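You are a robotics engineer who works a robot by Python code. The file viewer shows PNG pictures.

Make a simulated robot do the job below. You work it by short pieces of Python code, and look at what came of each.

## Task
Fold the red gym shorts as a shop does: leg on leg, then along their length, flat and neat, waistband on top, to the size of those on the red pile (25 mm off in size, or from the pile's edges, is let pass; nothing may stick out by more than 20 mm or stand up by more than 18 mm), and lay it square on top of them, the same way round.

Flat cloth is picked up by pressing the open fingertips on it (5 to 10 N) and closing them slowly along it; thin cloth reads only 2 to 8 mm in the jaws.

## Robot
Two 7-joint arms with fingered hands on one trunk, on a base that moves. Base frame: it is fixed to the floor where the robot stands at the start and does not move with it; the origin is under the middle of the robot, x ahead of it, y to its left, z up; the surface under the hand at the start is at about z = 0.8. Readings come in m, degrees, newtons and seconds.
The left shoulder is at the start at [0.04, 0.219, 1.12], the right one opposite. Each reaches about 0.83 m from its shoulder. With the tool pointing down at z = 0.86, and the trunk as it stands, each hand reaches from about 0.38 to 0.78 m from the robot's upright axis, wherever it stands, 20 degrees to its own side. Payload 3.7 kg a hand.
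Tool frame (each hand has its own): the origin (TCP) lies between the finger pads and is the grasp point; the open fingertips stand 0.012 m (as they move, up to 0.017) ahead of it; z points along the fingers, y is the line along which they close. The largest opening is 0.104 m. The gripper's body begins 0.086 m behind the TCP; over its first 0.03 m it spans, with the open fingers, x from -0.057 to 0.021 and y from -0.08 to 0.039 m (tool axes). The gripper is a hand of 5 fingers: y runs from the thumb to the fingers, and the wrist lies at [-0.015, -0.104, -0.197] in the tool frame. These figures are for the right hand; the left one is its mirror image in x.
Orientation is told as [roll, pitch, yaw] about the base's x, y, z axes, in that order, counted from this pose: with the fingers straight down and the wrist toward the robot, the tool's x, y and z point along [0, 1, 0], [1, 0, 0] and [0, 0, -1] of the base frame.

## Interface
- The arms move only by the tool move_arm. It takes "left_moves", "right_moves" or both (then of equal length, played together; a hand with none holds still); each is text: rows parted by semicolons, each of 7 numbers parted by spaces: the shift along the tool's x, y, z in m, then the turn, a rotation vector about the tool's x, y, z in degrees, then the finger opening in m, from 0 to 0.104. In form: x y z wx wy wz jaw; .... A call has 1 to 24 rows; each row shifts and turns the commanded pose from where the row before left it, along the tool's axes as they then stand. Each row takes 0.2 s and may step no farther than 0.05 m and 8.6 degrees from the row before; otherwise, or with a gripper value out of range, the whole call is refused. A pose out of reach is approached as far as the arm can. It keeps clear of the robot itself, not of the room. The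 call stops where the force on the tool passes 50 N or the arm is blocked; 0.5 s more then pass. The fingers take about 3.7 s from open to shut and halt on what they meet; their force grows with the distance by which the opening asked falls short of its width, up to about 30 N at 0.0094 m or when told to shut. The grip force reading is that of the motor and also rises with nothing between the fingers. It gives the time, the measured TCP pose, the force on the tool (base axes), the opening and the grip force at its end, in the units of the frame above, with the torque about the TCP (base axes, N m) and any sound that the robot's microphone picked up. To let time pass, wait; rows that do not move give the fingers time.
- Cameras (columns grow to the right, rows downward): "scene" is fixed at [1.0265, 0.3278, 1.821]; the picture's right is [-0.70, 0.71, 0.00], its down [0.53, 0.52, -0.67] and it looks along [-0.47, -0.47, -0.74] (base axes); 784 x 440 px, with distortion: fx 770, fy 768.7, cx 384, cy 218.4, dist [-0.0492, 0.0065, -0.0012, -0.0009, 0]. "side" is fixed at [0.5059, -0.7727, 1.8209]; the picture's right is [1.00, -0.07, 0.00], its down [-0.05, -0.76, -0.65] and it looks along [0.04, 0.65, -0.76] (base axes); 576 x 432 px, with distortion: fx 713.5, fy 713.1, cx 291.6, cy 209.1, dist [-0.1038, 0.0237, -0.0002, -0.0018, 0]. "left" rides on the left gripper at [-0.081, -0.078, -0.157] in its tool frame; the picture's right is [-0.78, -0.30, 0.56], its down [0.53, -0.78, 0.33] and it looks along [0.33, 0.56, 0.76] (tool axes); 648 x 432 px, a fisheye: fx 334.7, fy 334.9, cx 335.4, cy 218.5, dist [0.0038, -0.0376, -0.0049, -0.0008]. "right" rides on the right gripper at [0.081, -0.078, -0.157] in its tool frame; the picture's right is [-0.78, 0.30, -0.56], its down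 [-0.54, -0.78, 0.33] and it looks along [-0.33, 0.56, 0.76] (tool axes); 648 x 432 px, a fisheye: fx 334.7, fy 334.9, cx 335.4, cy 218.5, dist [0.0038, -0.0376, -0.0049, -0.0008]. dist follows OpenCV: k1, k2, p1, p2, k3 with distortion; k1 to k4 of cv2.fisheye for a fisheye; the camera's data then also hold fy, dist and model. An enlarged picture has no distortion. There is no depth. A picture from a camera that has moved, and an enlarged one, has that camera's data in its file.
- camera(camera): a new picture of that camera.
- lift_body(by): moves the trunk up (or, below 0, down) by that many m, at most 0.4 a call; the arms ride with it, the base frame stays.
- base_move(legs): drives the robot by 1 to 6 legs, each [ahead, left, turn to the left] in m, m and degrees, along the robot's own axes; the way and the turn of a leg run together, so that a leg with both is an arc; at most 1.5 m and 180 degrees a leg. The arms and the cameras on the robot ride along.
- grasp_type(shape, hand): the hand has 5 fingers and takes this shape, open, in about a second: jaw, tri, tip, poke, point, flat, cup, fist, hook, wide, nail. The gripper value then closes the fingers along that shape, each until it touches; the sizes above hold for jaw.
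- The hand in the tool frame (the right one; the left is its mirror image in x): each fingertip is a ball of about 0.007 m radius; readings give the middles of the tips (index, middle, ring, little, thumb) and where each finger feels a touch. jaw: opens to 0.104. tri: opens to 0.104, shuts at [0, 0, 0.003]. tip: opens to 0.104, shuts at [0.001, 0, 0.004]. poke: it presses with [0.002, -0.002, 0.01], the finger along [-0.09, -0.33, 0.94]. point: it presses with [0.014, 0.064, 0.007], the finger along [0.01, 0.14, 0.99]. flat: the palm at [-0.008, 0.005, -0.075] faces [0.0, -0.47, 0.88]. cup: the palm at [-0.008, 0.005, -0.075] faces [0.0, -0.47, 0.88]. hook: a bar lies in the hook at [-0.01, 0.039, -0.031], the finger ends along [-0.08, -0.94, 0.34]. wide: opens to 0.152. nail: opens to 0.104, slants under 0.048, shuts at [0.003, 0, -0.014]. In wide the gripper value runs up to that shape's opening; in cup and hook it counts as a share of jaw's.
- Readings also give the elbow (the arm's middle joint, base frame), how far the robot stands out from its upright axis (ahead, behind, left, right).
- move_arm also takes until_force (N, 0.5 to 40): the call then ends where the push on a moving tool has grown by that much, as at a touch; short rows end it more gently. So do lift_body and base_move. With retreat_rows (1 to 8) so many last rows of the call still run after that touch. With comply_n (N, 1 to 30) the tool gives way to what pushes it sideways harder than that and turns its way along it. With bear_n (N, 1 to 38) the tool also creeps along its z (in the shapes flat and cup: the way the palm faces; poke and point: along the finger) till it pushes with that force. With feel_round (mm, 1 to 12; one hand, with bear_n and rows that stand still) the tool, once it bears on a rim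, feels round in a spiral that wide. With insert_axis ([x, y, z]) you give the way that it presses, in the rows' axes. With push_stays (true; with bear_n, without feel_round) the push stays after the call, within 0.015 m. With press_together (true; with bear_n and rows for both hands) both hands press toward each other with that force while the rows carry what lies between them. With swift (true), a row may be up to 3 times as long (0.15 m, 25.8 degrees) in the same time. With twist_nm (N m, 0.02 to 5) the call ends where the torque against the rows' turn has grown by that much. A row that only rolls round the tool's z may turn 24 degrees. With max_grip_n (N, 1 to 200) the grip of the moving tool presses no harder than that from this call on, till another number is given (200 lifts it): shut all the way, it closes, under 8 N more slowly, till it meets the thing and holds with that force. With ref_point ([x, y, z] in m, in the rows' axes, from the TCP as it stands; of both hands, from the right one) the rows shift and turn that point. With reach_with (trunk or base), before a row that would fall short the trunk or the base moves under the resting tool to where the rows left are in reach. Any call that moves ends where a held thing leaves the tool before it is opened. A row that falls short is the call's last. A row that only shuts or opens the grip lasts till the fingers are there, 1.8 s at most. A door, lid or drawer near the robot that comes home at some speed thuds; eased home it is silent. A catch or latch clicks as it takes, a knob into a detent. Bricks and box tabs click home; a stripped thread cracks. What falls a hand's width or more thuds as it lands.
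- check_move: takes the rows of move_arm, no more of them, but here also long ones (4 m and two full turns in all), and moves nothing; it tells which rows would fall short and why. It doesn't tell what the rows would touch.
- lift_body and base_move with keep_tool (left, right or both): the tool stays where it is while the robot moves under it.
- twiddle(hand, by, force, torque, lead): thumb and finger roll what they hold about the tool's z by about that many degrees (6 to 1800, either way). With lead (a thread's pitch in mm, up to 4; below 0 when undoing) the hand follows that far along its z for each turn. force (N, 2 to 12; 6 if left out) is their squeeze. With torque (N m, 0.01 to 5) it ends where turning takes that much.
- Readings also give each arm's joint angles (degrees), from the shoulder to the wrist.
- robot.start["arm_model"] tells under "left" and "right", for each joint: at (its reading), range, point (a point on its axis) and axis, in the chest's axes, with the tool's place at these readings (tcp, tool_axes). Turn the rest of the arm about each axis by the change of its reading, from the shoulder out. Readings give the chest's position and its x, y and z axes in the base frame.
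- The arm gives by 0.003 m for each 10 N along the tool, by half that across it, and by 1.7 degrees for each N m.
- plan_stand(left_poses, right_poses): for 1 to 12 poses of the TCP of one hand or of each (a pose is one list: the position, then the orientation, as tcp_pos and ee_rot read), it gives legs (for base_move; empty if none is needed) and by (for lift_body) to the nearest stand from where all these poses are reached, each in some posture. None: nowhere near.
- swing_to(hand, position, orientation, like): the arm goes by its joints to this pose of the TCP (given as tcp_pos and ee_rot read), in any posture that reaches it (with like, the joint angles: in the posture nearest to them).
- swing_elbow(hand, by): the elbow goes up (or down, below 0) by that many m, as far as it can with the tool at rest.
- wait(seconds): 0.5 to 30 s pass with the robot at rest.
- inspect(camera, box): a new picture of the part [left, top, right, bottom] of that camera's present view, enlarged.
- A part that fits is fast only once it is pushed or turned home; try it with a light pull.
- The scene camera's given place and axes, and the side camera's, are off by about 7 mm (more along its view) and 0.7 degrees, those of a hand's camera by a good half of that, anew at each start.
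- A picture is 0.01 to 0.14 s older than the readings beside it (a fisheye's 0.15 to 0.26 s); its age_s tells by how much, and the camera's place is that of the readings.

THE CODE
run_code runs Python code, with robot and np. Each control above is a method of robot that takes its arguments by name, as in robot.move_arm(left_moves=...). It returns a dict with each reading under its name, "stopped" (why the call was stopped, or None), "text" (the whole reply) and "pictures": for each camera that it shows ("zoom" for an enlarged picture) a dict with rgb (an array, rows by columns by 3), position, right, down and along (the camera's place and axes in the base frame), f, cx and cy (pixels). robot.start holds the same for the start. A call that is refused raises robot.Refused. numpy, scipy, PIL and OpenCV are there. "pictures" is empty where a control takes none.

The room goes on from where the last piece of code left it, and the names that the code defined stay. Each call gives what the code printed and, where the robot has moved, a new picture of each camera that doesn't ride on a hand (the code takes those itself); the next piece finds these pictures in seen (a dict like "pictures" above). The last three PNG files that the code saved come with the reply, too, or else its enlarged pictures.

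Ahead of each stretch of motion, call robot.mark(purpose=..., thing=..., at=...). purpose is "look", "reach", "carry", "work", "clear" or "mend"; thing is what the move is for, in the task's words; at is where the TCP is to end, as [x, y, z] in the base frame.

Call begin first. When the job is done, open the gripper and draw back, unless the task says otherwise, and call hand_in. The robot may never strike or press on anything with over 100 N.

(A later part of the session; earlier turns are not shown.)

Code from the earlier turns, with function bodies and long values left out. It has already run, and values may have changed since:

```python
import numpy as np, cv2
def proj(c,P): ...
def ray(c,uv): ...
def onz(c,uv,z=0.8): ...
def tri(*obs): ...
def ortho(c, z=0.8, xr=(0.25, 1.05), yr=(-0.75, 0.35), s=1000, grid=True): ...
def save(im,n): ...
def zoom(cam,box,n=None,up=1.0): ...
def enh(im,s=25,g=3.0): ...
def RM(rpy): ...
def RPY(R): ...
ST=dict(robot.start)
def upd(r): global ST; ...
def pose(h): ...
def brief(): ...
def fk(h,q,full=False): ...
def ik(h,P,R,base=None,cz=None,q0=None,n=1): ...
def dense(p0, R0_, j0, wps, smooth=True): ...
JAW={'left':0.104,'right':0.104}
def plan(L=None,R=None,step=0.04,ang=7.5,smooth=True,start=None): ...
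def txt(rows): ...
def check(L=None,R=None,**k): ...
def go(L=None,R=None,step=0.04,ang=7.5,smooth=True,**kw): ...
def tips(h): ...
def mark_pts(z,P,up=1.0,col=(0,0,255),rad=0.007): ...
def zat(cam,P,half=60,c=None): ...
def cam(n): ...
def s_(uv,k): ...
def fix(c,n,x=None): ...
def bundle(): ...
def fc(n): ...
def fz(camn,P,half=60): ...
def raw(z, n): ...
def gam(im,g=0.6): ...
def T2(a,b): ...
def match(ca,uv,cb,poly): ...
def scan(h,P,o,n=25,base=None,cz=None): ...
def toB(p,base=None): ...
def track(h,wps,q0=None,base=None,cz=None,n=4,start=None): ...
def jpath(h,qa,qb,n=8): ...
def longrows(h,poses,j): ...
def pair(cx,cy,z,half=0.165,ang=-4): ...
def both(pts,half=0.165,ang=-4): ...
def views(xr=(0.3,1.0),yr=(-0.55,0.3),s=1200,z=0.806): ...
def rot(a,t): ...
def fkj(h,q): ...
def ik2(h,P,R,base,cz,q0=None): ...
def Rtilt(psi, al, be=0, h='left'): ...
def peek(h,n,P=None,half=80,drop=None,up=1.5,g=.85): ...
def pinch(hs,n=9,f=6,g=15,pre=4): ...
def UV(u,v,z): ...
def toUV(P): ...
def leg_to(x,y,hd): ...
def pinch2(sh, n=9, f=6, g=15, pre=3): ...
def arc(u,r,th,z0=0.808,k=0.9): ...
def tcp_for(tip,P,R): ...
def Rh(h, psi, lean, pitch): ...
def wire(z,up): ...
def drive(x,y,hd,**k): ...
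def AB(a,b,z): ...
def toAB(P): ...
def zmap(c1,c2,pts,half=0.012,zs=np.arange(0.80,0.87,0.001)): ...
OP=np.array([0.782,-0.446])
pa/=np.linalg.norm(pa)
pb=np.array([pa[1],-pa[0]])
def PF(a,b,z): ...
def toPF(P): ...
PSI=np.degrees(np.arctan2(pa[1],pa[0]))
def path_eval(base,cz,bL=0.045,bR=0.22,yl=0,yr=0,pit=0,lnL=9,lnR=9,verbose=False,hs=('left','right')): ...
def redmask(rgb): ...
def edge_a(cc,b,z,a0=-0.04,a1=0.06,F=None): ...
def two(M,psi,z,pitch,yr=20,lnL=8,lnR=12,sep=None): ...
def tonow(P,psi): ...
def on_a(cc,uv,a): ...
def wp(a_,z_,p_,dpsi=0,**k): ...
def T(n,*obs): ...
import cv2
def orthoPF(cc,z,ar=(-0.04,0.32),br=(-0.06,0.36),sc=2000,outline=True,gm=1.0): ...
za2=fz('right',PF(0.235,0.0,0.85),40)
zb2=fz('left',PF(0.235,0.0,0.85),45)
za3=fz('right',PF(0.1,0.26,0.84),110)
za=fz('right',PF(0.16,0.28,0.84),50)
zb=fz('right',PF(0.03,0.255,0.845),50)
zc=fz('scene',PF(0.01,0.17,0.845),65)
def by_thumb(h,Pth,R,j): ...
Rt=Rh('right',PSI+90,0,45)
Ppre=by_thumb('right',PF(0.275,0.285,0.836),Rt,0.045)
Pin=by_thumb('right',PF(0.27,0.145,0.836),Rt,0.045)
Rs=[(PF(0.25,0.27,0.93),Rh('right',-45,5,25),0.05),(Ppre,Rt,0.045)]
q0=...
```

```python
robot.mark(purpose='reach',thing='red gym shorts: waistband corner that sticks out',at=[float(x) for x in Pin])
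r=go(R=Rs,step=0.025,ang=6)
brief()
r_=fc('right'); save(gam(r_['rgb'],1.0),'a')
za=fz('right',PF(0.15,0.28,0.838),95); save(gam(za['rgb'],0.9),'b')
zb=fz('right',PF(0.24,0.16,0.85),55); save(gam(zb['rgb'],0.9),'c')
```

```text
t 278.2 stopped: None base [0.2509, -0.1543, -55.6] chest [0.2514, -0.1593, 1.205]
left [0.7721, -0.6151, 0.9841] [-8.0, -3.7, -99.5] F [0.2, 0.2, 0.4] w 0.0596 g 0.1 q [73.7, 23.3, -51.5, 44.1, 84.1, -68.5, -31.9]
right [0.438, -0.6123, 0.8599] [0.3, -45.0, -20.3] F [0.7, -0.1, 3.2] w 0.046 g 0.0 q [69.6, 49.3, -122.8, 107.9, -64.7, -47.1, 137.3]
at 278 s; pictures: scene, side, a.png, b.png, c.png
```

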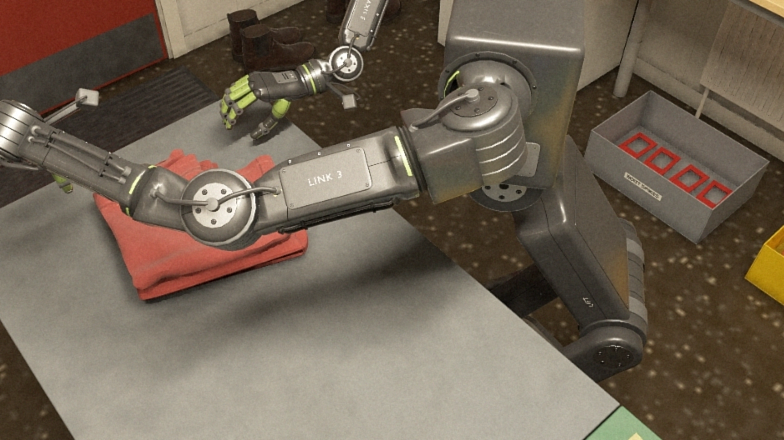

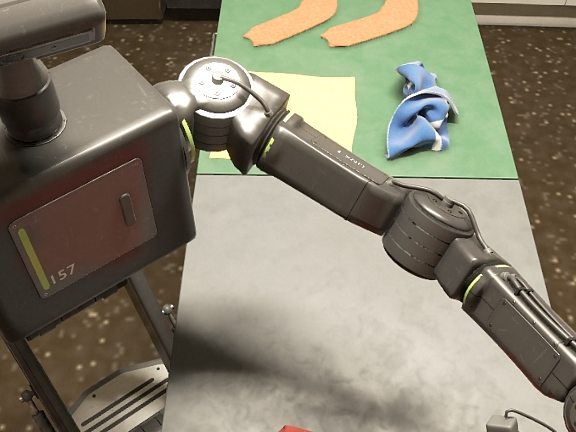

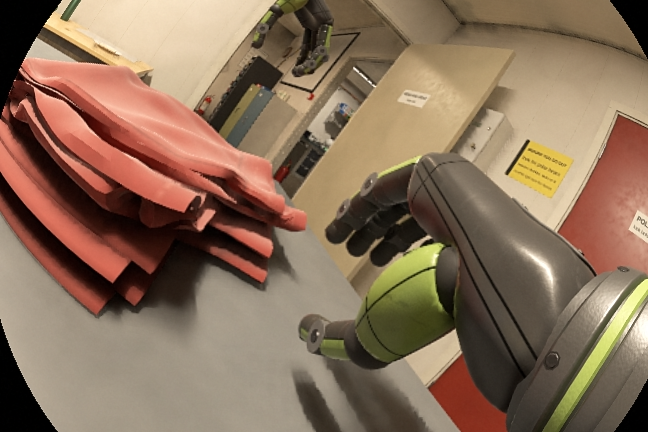

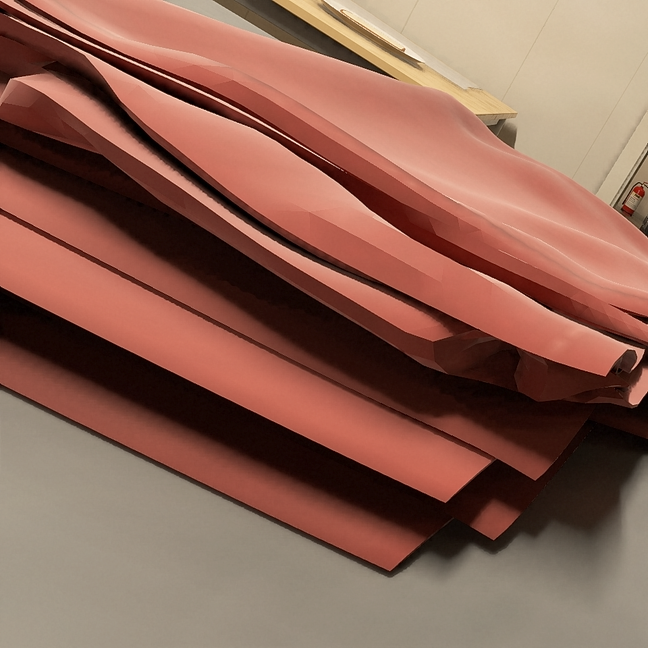

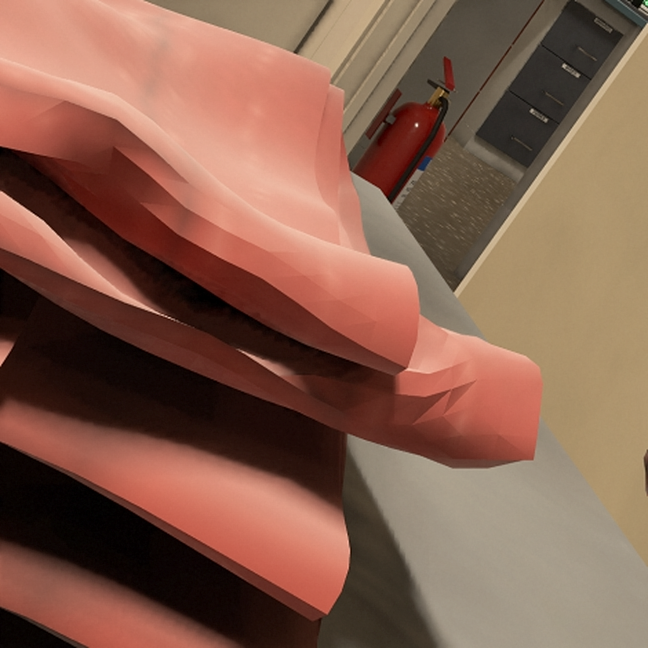

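```python
def sidePF(cc,b,ar=(-0.02,0.30),zr=(0.79,0.90),sc=3000,gm=0.9,bfun=None):
    W_=int((ar[1]-ar[0])*sc); H_=int((zr[1]-zr[0])*sc)
    aa,zz=np.meshgrid(ar[0]+np.arange(W_)/sc, zr[1]-np.arange(H_)/sc)
    bb=np.full(aa.shape,b) if bfun is None else bfun(aa)
    P=np.stack([OP[0]+aa*pa[0]+bb*pb[0],OP[1]+aa*pa[1]+bb*pb[1],zz],-1).reshape(-1,3)
    uv=np.asarray(proj(cc,P)).reshape(H_,W_,2).astype(np.float32)
    im=np.ascontiguousarray(gam(cv2.remap(np.ascontiguousarray(cc['rgb']),uv[...,0],uv[...,1],cv2.INTER_CUBIC),gm))
    for z in np.arange(0.80,0.9,0.01):
        y=int((zr[1]-z)*sc); cv2.line(im,(0,y),(W_,y),(0,255,255),1) if abs(z*50-round(z*50))<1e-6 else None; cv2.putText(im,'%.2f'%z,(0,y),0,0.4,(0,0,255),1)
    for a in np.arange(0,0.31,0.05): cv2.putText(im,'%.2f'%a,(int((a-ar[0])*sc),H_-4),0,0.4,(0,0,255),1)
    return im
zw=fz('right',PF(0.17,0.24,0.845),150)
i1=sidePF(zw,0.29); i2=sidePF(zw,0,bfun=lambda a:np.interp(a,[0,0.012,0.12,0.21,0.25,0.28],[0.265,0.262,0.215,0.168,0.168,0.151]))
save(np.vstack([i1,i2]),'a')
save(gam(fz('right',PF(0.175,0.27,0.845),45)['rgb'],0.6),'b')
print(toPF(r_['position']),r_['position'])
```

```text
[0.195 0.433] [ 0.30875795 -0.47941038  0.91611616]
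at 278 s; pictures: a.png, b.png
```

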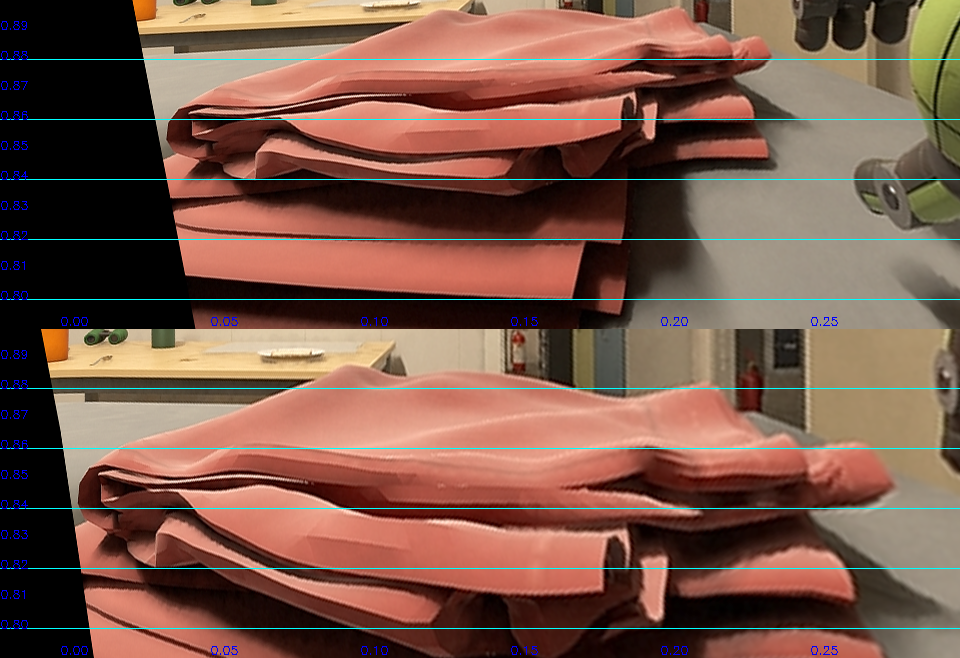

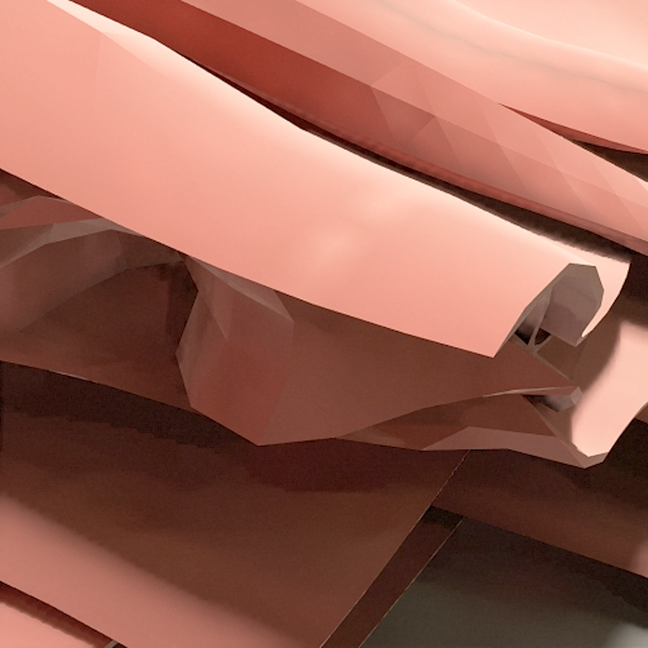

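```python
Pin=by_thumb('right',PF(0.267,0.152,0.831),Rt,0.045)
Pmid=by_thumb('right',PF(0.272,0.215,0.834),Rt,0.045)
r=go(R=[(Pmid,Rt,0.045),(Pin,Rt,0.045)],step=0.012)
brief(); print([tuple(np.r_[toPF(q),round(q[2],4)].tolist()) for q in tips('right')], r.get('right_touch'))
r_=fc('right'); l=fc('left')
save(gam(fz('right',PF(0.26,0.15,0.85),110)['rgb'],0.8),'a'); save(gam(fz('left',PF(0.26,0.15,0.85),45)['rgb'],0.9),'b')
save(fz('scene',PF(0.26,0.15,0.86),40)['rgb'],'c')
```

```text
t 281.2 stopped: None base [0.2509, -0.1543, -55.6] chest [0.2522, -0.1593, 1.2062]
left [0.7723, -0.615, 0.9841] [-8.0, -3.7, -99.5] F [-0.1, 0.1, 0.4] w 0.0596 g 0.0 q [73.5, 23.4, -51.5, 44.4, 84.1, -68.3, -31.9]
right [0.5662, -0.651, 0.8547] [0.1, -45.0, -20.2] F [0.4, -0.3, 3.2] w 0.046 g 0.1 q [70.7, 28.9, -117.6, 84.6, -56.3, -40.2, 141.4]
[(0.26, 0.109, 0.8725), (0.278, 0.108, 0.8729), (0.295, 0.109, 0.8754), (0.31, 0.117, 0.8858), (0.267, 0.151, 0.8298)] None
at 281 s; pictures: scene, side, a.png, b.png, c.png
```

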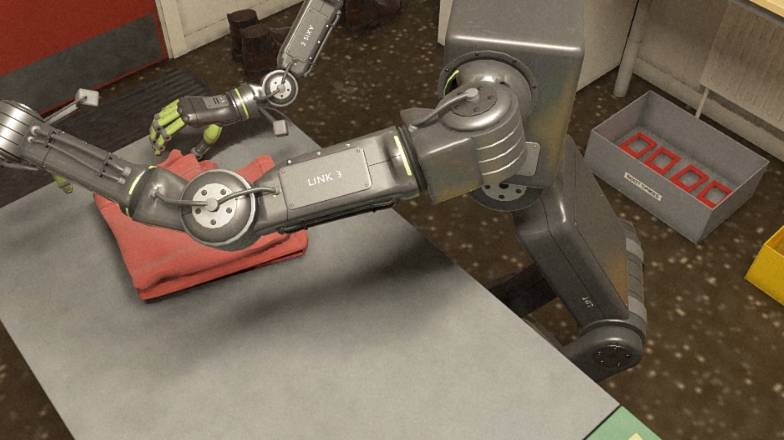

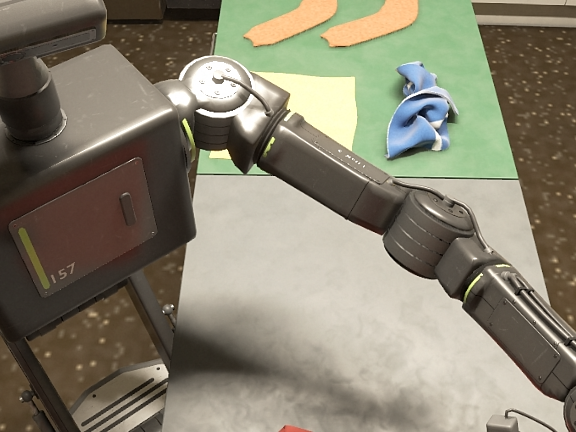

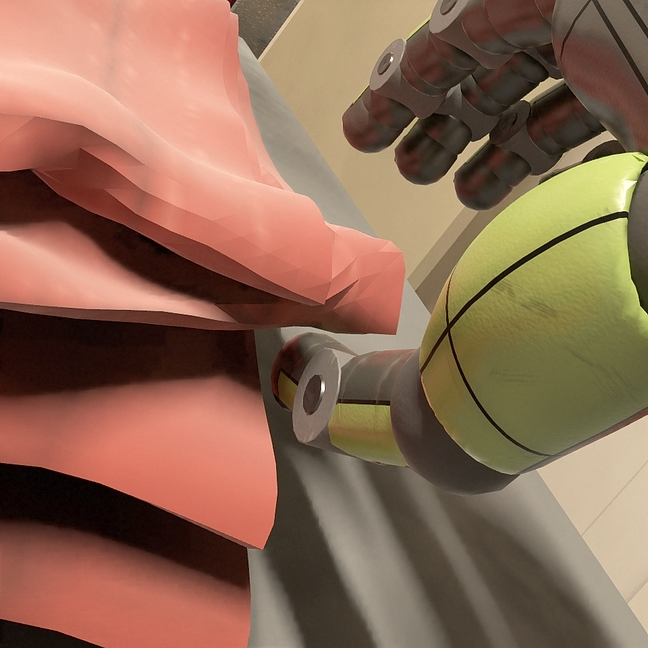

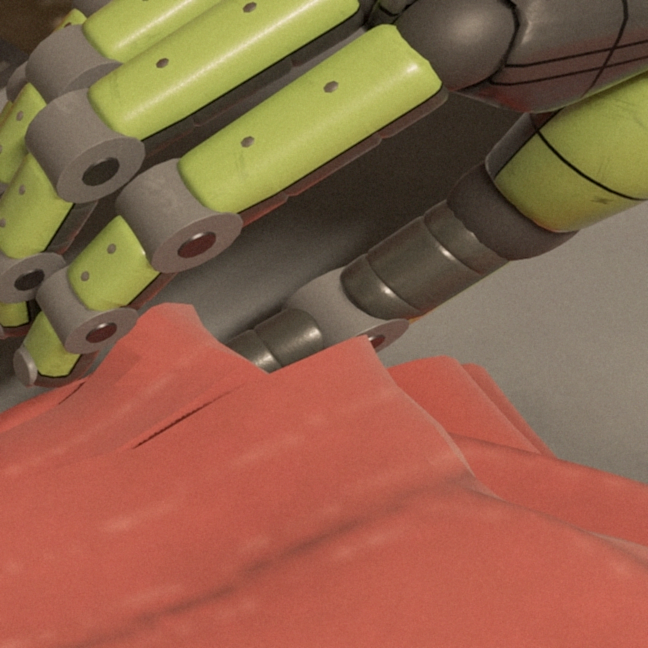

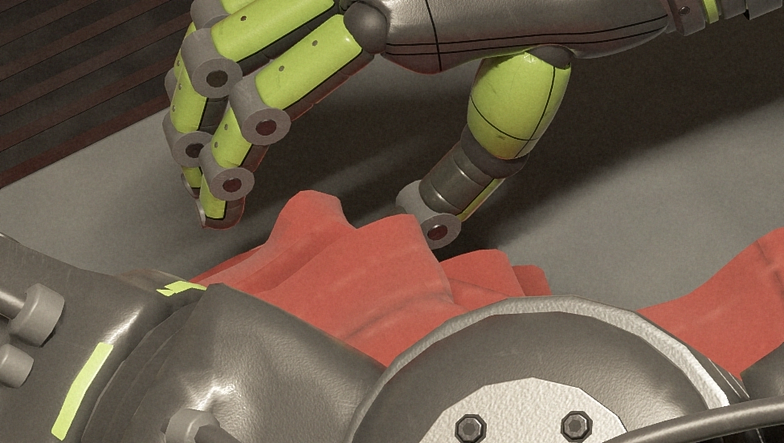

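```python
za=fz('right',PF(0.26,0.15,0.85),110); zb=fz('left',PF(0.26,0.15,0.85),45); zc=fz('scene',PF(0.26,0.15,0.86),40)
T('tip low',(za,(398,333)),(zb,(192,305)),(zc,(333,193)))
T('tip top',(za,(400,248)),(zb,(165,303)),(zc,(303,190)))
T('L1 tip',(za,(326,304)),(zb,(366,336)),(zc,(413,214)))
T('L1 top',(za,(330,225)),(zb,(330,349)),(zc,(385,217)))
T('pile',(za,(263,548)),(zb,(452,357)),(zc,(503,251)))
tp=tips('right')
print([np.round(np.ravel(proj(cc,tp[0]))) for cc in (za,zb,zc)],[np.round(np.ravel(proj(cc,tp[4]))) for cc in (za,zb,zc)])
```

```text
tip low [0.282 0.147] 0.8487 [0.0025 0.0019 0.0031]
tip top [0.275 0.137] 0.8617 [0.0023 0.0023 0.0021]
L1 tip [0.254 0.168] 0.8554 [0.0027 0.0017 0.0029]
L1 top [0.249 0.157] 0.864 [0.0014 0.0012 0.0016]
pile [0.259 0.194] 0.8249 [0.0021 0.0012 0.0019]
[array([365., 128.]), array([ 53., 377.]), array([228., 221.])] [array([303., 374.]), array([225., 394.]), array([376., 265.])]
at 281 s; pictures: 592_zoom.png, 594_zoom.png, 596_zoom.png
```

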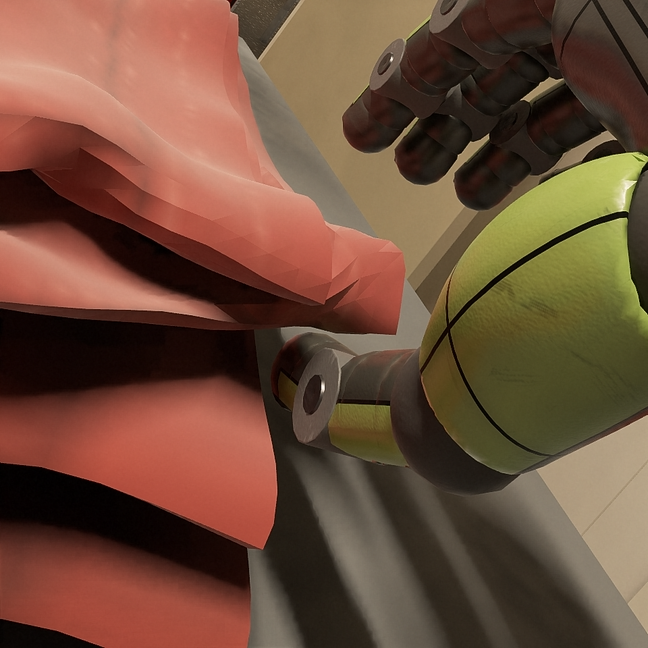

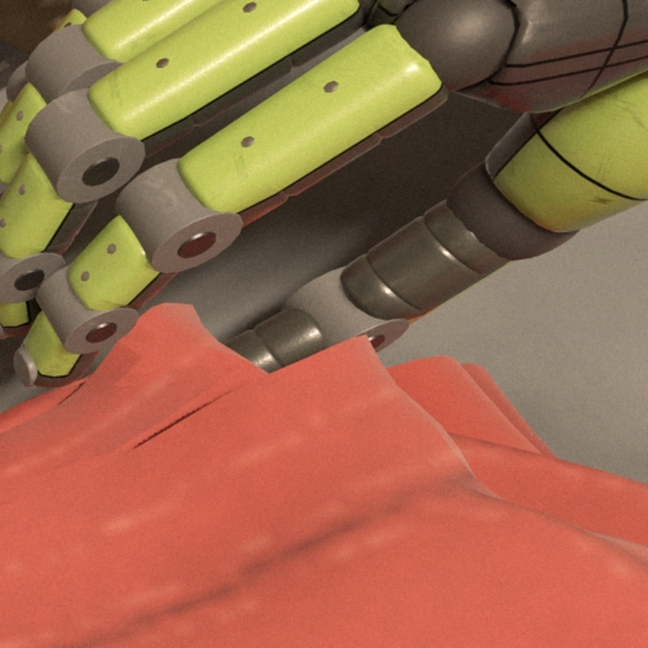

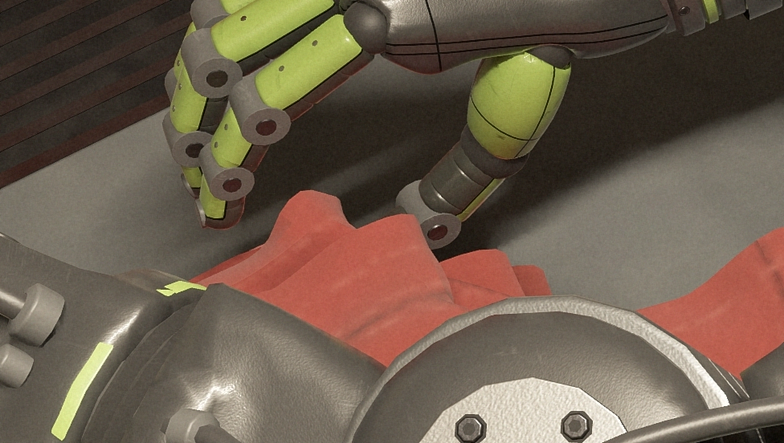

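```python
P1=by_thumb('right',PF(0.271,0.143,0.833),Rt,0.036)
r=go(R=[(P1,Rt,0.036),(PF(0.272,0.135,0.852),Rt,0.014)],step=0.0025,smooth=False)
t='0 0 0 0 0 0 0.006; 0 0 0 0 0 0 0; 0 0 0 0 0 0 0'
r=robot.move_arm(right_moves=t,max_grip_n=10); upd(r); JAW['right']=0.0
brief(); print([tuple(np.r_[toPF(q),round(q[2],4)].tolist()) for q in tips('right')], r.get('right_touch'))
save(gam(fz('right',PF(0.26,0.15,0.85),110)['rgb'],0.8),'a'); save(gam(fz('left',PF(0.26,0.15,0.85),45)['rgb'],0.9),'b')
```

```text
t 284.2 stopped: None base [0.2509, -0.1543, -55.6] chest [0.2523, -0.1594, 1.2062]
left [0.7725, -0.615, 0.9841] [-8.0, -3.7, -99.5] F [0.1, 0.1, 0.2] w 0.0596 g 0.1 q [73.5, 23.4, -51.5, 44.3, 84.1, -68.3, -31.9]
right [0.5614, -0.6542, 0.8517] [0.2, -45.0, -20.2] F [0.6, -0.3, 3.0] w 0.0086 g 9.6 q [70.1, 29.7, -117.2, 84.4, -57.8, -39.8, 142.3]
[(0.266, 0.127, 0.8557), (0.282, 0.125, 0.8567), (0.299, 0.13, 0.8555), (0.315, 0.137, 0.866), (0.271, 0.138, 0.8482)] None
at 284 s; pictures: scene, side, a.png, b.png
```

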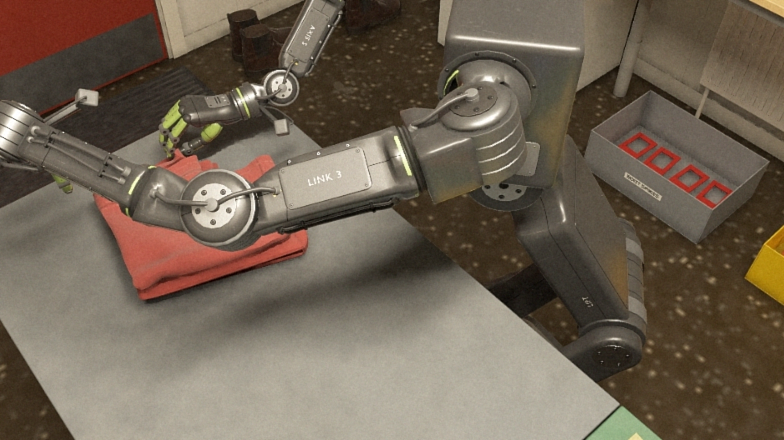

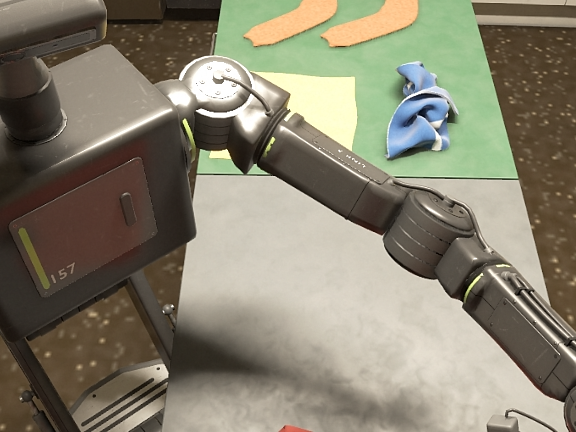

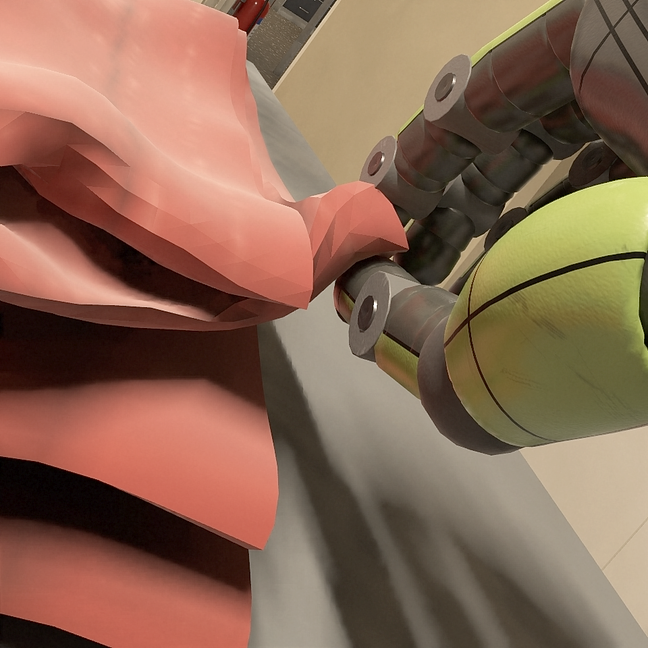

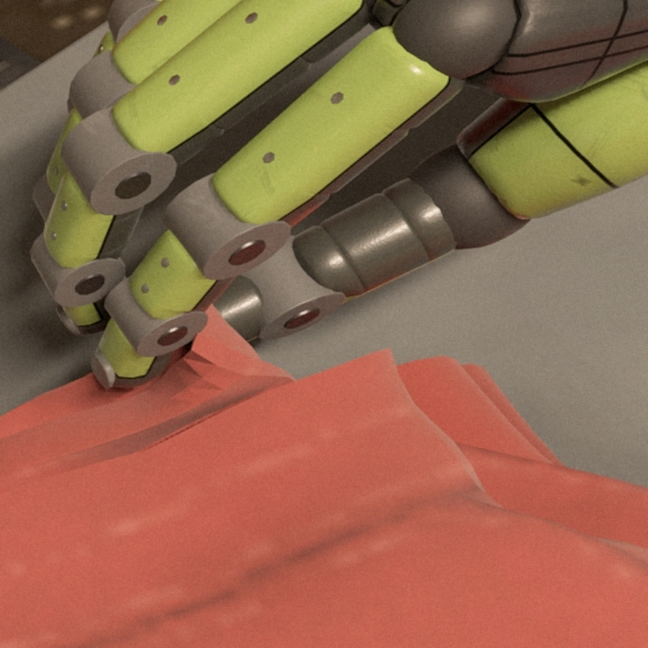

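```python
robot.mark(purpose='work',thing='red gym shorts: square the waistband',at=[float(x) for x in PF(0.257,0.167,0.852)])
r=go(R=[(PF(0.266,0.155,0.852),Rt,None),(PF(0.257,0.167,0.852),Rt,None)],step=0.004,smooth=False)
brief(); print([tuple(np.r_[toPF(q),round(q[2],4)].tolist()) for q in tips('right')], r.get('right_touch'))
l=fc('left'); r_=fc('right')
save(gam(fz('right',PF(0.22,0.17,0.85),150)['rgb'],0.8),'a'); save(orthoPF(l,0.853,gm=1.3),'b')
save(fz('scene',PF(0.135,0.15,0.84),110)['rgb'],'c')
```

```text
t 286.5 stopped: None base [0.2509, -0.1543, -55.6] chest [0.2523, -0.1593, 1.2046]
left [0.7726, -0.615, 0.984] [-8.0, -3.7, -99.5] F [0.3, 0.0, 0.5] w 0.0596 g 0.0 q [73.7, 23.4, -51.5, 44.3, 84.1, -68.5, -31.8]
right [0.537, -0.6294, 0.8522] [-0.3, -45.1, -20.2] F [1.1, -0.5, 3.0] w 0.0048 g 9.6 q [70.2, 33.1, -119.1, 92.8, -55.1, -44.7, 136.6]
[(0.25, 0.158, 0.8543), (0.268, 0.159, 0.8564), (0.284, 0.162, 0.8548), (0.299, 0.171, 0.8652), (0.257, 0.168, 0.8492)] None
at 287 s; pictures: scene, side, a.png, b.png, c.png
```

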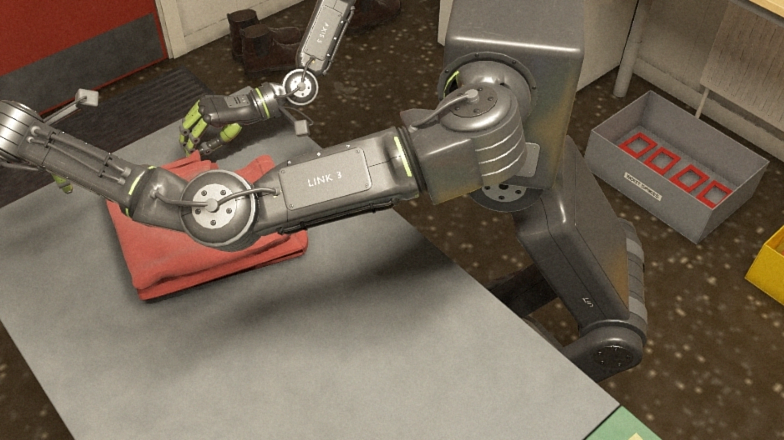

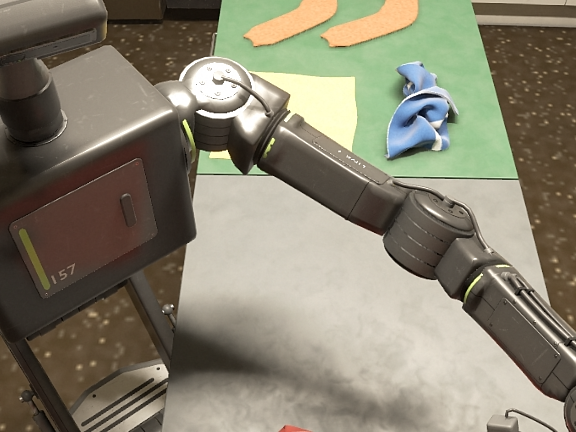

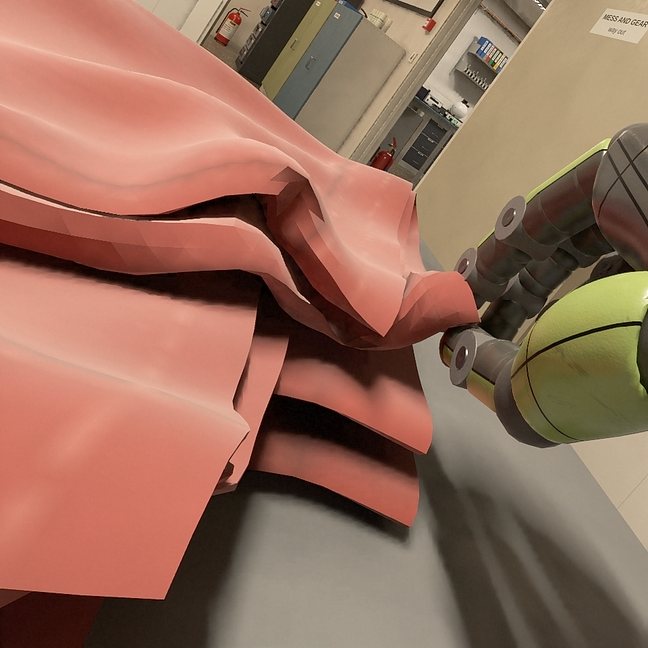

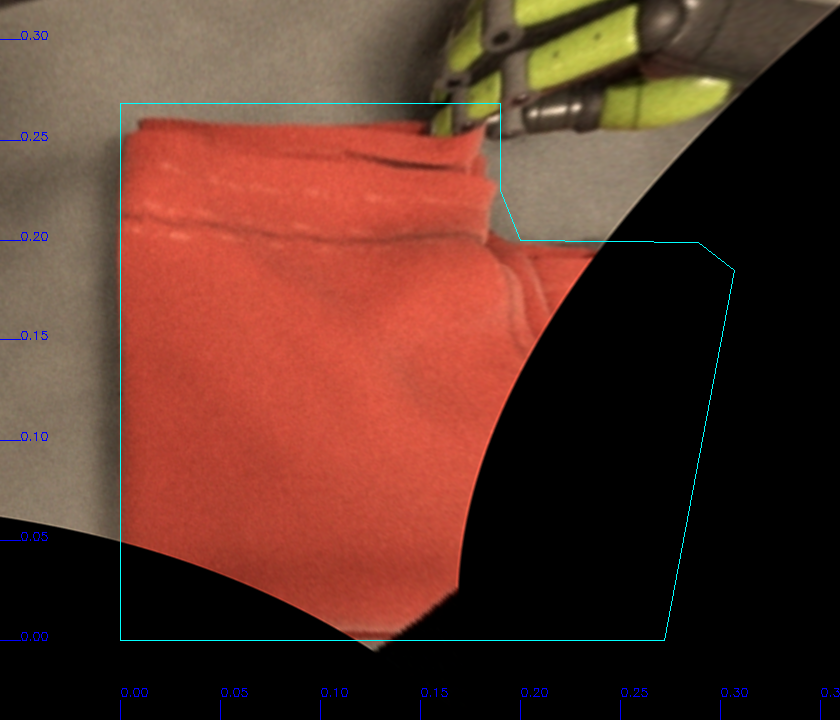

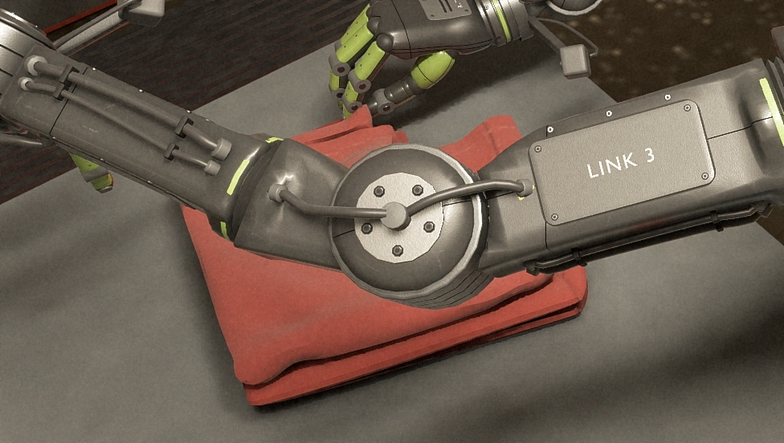

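```python
robot.mark(purpose='clear',thing='red gym shorts: waistband corner',at=[float(x) for x in PF(0.25,0.21,0.868)])
n=6
t='; '.join('0 0.0018 0 0 0 0 %.4f'%(0.010+(0.03-0.010)*(i+1)/n) for i in range(n))
r=robot.move_arm(right_moves=t); upd(r); JAW['right']=0.03
Rt2=Rh('right',PSI+90,0,38)
r=go(R=[(by_thumb('right',PF(0.260,0.205,0.848),Rt,0.034),Rt,0.034),(by_thumb('right',PF(0.245,0.235,0.86),Rt2,0.034),Rt2,0.034)],step=0.008)
brief(); print([tuple(np.r_[toPF(q),round(q[2],4)].tolist()) for q in tips('right')], r.get('right_touch'))
l=fc('left'); r_=fc('right')
za=fz('right',PF(0.22,0.18,0.853),105); zb=fz('left',PF(0.22,0.17,0.853),50); zc=fz('scene',PF(0.24,0.17,0.855),35)
save(gam(za['rgb'],0.8),'a'); save(gam(zb['rgb'],1.1),'b'); save(zc['rgb'],'c')
```

```text
t 290.2 stopped: None base [0.2509, -0.1543, -55.6] chest [0.2521, -0.1591, 1.205]
left [0.7724, -0.6149, 0.9842] [-8.0, -3.7, -99.5] F [0.2, 0.1, 0.4] w 0.0596 g 0.0 q [73.7, 23.3, -51.5, 44.2, 84.1, -68.4, -31.9]
right [0.4935, -0.6007, 0.8782] [-0.4, -38.0, -20.0] F [0.7, -0.2, 2.4] w 0.0342 g 0.0 q [77.9, 40.3, -123.2, 109.3, -40.3, -44.6, 123.3]
[(0.238, 0.196, 0.8894), (0.256, 0.197, 0.8902), (0.273, 0.198, 0.8934), (0.287, 0.204, 0.9038), (0.244, 0.235, 0.8603)] None
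at 290 s; pictures: scene, side, a.png, b.png, c.png
```

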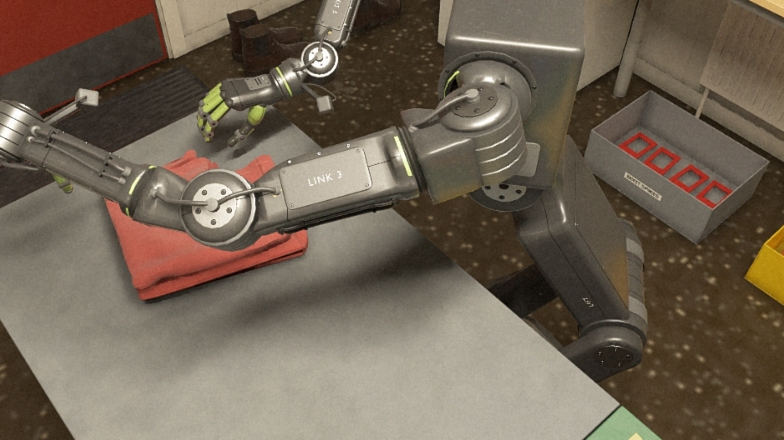

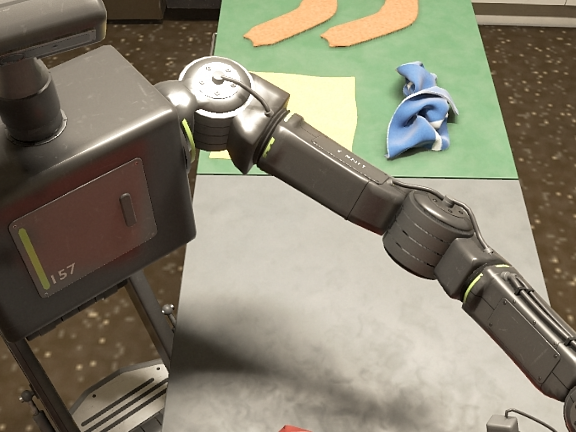

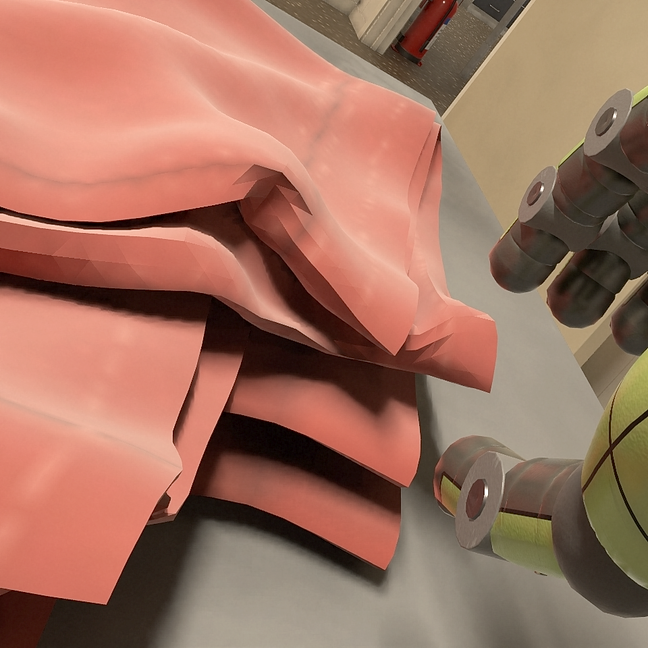

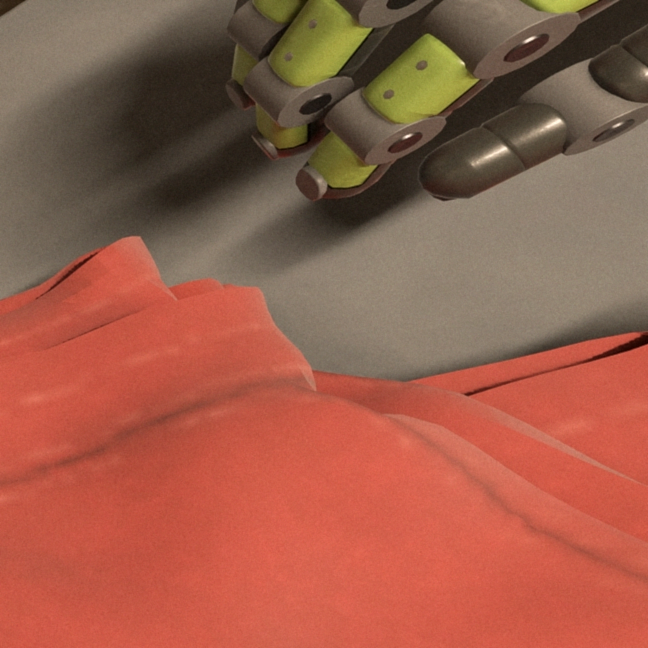

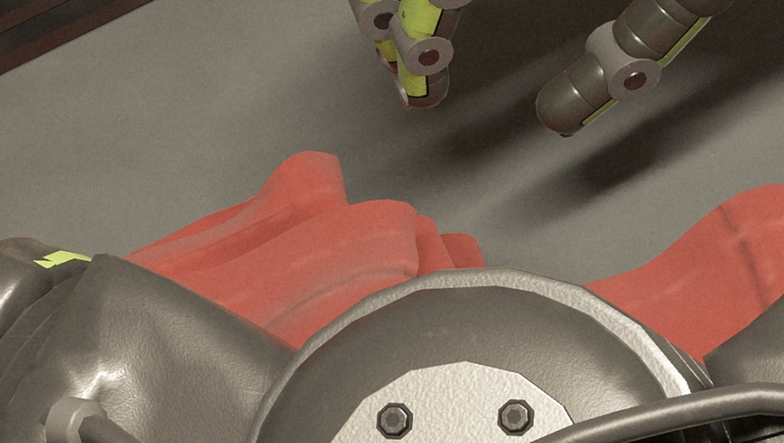

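```python
T('tip low',(za,(491,391)),(zb,(140,237)),(zc,(337,157)))
T('tip top',(za,(494,320)),(zb,(118,241)),(zc,(305,152)))
T('L1 tip',(za,(396,355)),(zb,(261,288)),(zc,(414,208)))
T('L1 top',(za,(412,280)),(zb,(225,288)),(zc,(375,201)))
T('L1 seam crest',(za,(300,178)),(zb,(295,383)),(zc,(400,270)))
T('pile',(za,(409,487)),(zb,(222,283)),(zc,(430,218)))
zw=fz('right',PF(0.17,0.2,0.85),260)
i2=sidePF(zw,0,ar=(0.08,0.30),sc=4000,bfun=lambda a:np.interp(a,[0,0.012,0.12,0.2,0.235,0.28],[0.265,0.262,0.22,0.185,0.183,0.17]))
save(i2,'a'); save(orthoPF(l,0.853,gm=1.3),'b')
```

```text
tip low [0.269 0.173] 0.8485 [0.0021 0.0014 0.0021]
tip top [0.261 0.162] 0.8618 [0.0022 0.0013 0.0009]
L1 tip [0.236 0.187] 0.851 [0.0028 0.0017 0.002 ]
L1 top [0.232 0.174] 0.8639 [0.0026 0.0025 0.0002]
L1 seam crest [0.195 0.17 ] 0.8694 [0.0038 0.0037 0.0015]
pile [0.258 0.194] 0.8243 [0.0019 0.0014 0.0028]
at 290 s; pictures: a.png, b.png
```

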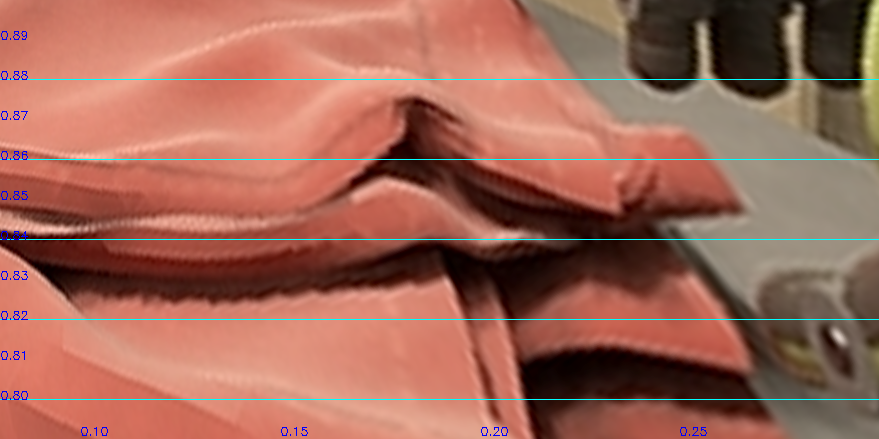

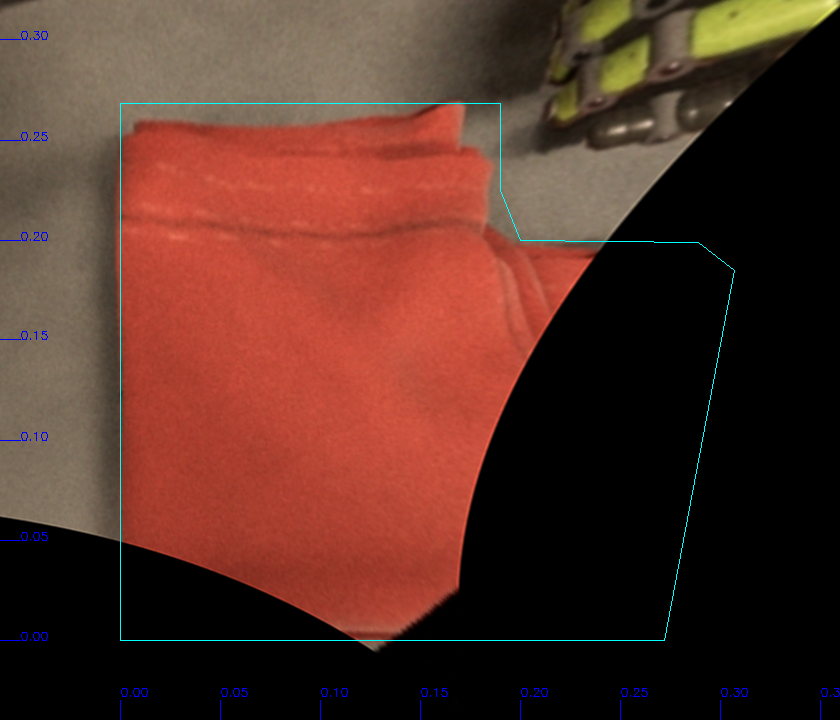

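```python
Rt3=Rh('right',PSI+90,0,40)
robot.mark(purpose='reach',thing='red gym shorts: top waistband corner',at=[float(x) for x in PF(0.222,0.174,0.864)])
r=go(R=[(by_thumb('right',PF(0.225,0.212,0.850),Rt3,0.032),Rt3,0.032),(by_thumb('right',PF(0.222,0.192,0.848),Rt3,0.032),Rt3,0.032)],step=0.006)
brief(); print([tuple(np.r_[toPF(q),round(q[2],4)].tolist()) for q in tips('right')], r.get('right_touch'))
za=fz('right',PF(0.22,0.18,0.856),105); save(gam(za['rgb'],0.8),'a')
r=go(R=[(PF(0.222,0.173,0.866),Rt3,0.014)],step=0.0012,smooth=False)
t='0 0 0 0 0 0 0.006; 0 0 0 0 0 0 0; 0 0 0 0 0 0 0'
r=robot.move_arm(right_moves=t,max_grip_n=10); upd(r); JAW['right']=0.0
brief(); print([tuple(np.r_[toPF(q),round(q[2],4)].tolist()) for q in tips('right')], r.get('right_touch'))
save(gam(fz('right',PF(0.22,0.18,0.856),105)['rgb'],0.8),'b'); save(gam(fz('left',PF(0.22,0.17,0.853),50)['rgb'],1.0),'c')
```

```text
t 292.4 stopped: None base [0.2509, -0.1543, -55.6] chest [0.2525, -0.1591, 1.2058]
left [0.7729, -0.6149, 0.9842] [-8.0, -3.7, -99.5] F [0.3, 0.0, 0.5] w 0.0596 g 0.0 q [73.6, 23.4, -51.5, 44.3, 84.1, -68.4, -31.9]
right [0.541, -0.5932, 0.8654] [0.1, -39.7, -20.2] F [0.3, -0.3, 2.7] w 0.034 g 0.0 q [75.0, 31.6, -121.3, 101.3, -39.9, -46.2, 125.2]
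[(0.215, 0.155, 0.8773), (0.233, 0.155, 0.8777), (0.249, 0.157, 0.88), (0.264, 0.162, 0.8911), (0.222, 0.192, 0.8477)] None
t 294.8 stopped: None base [0.2509, -0.1543, -55.6] chest [0.2523, -0.1591, 1.2057]
left [0.7727, -0.6149, 0.9842] [-8.0, -3.7, -99.5] F [0.2, 0.0, 0.5] w 0.0596 g 0.1 q [73.6, 23.4, -51.5, 44.3, 84.1, -68.4, -31.9]
right [0.5427, -0.5946, 0.8666] [-0.2, -40.1, -20.1] F [0.6, 0.0, 2.8] w 0.006 g 10.4 q [74.8, 31.5, -121.0, 100.9, -40.4, -46.2, 125.3]
[(0.216, 0.166, 0.8695), (0.233, 0.166, 0.8696), (0.25, 0.169, 0.8711), (0.265, 0.175, 0.8815), (0.221, 0.175, 0.8661)] None
at 295 s; pictures: scene, side, a.png, b.png, c.png
```

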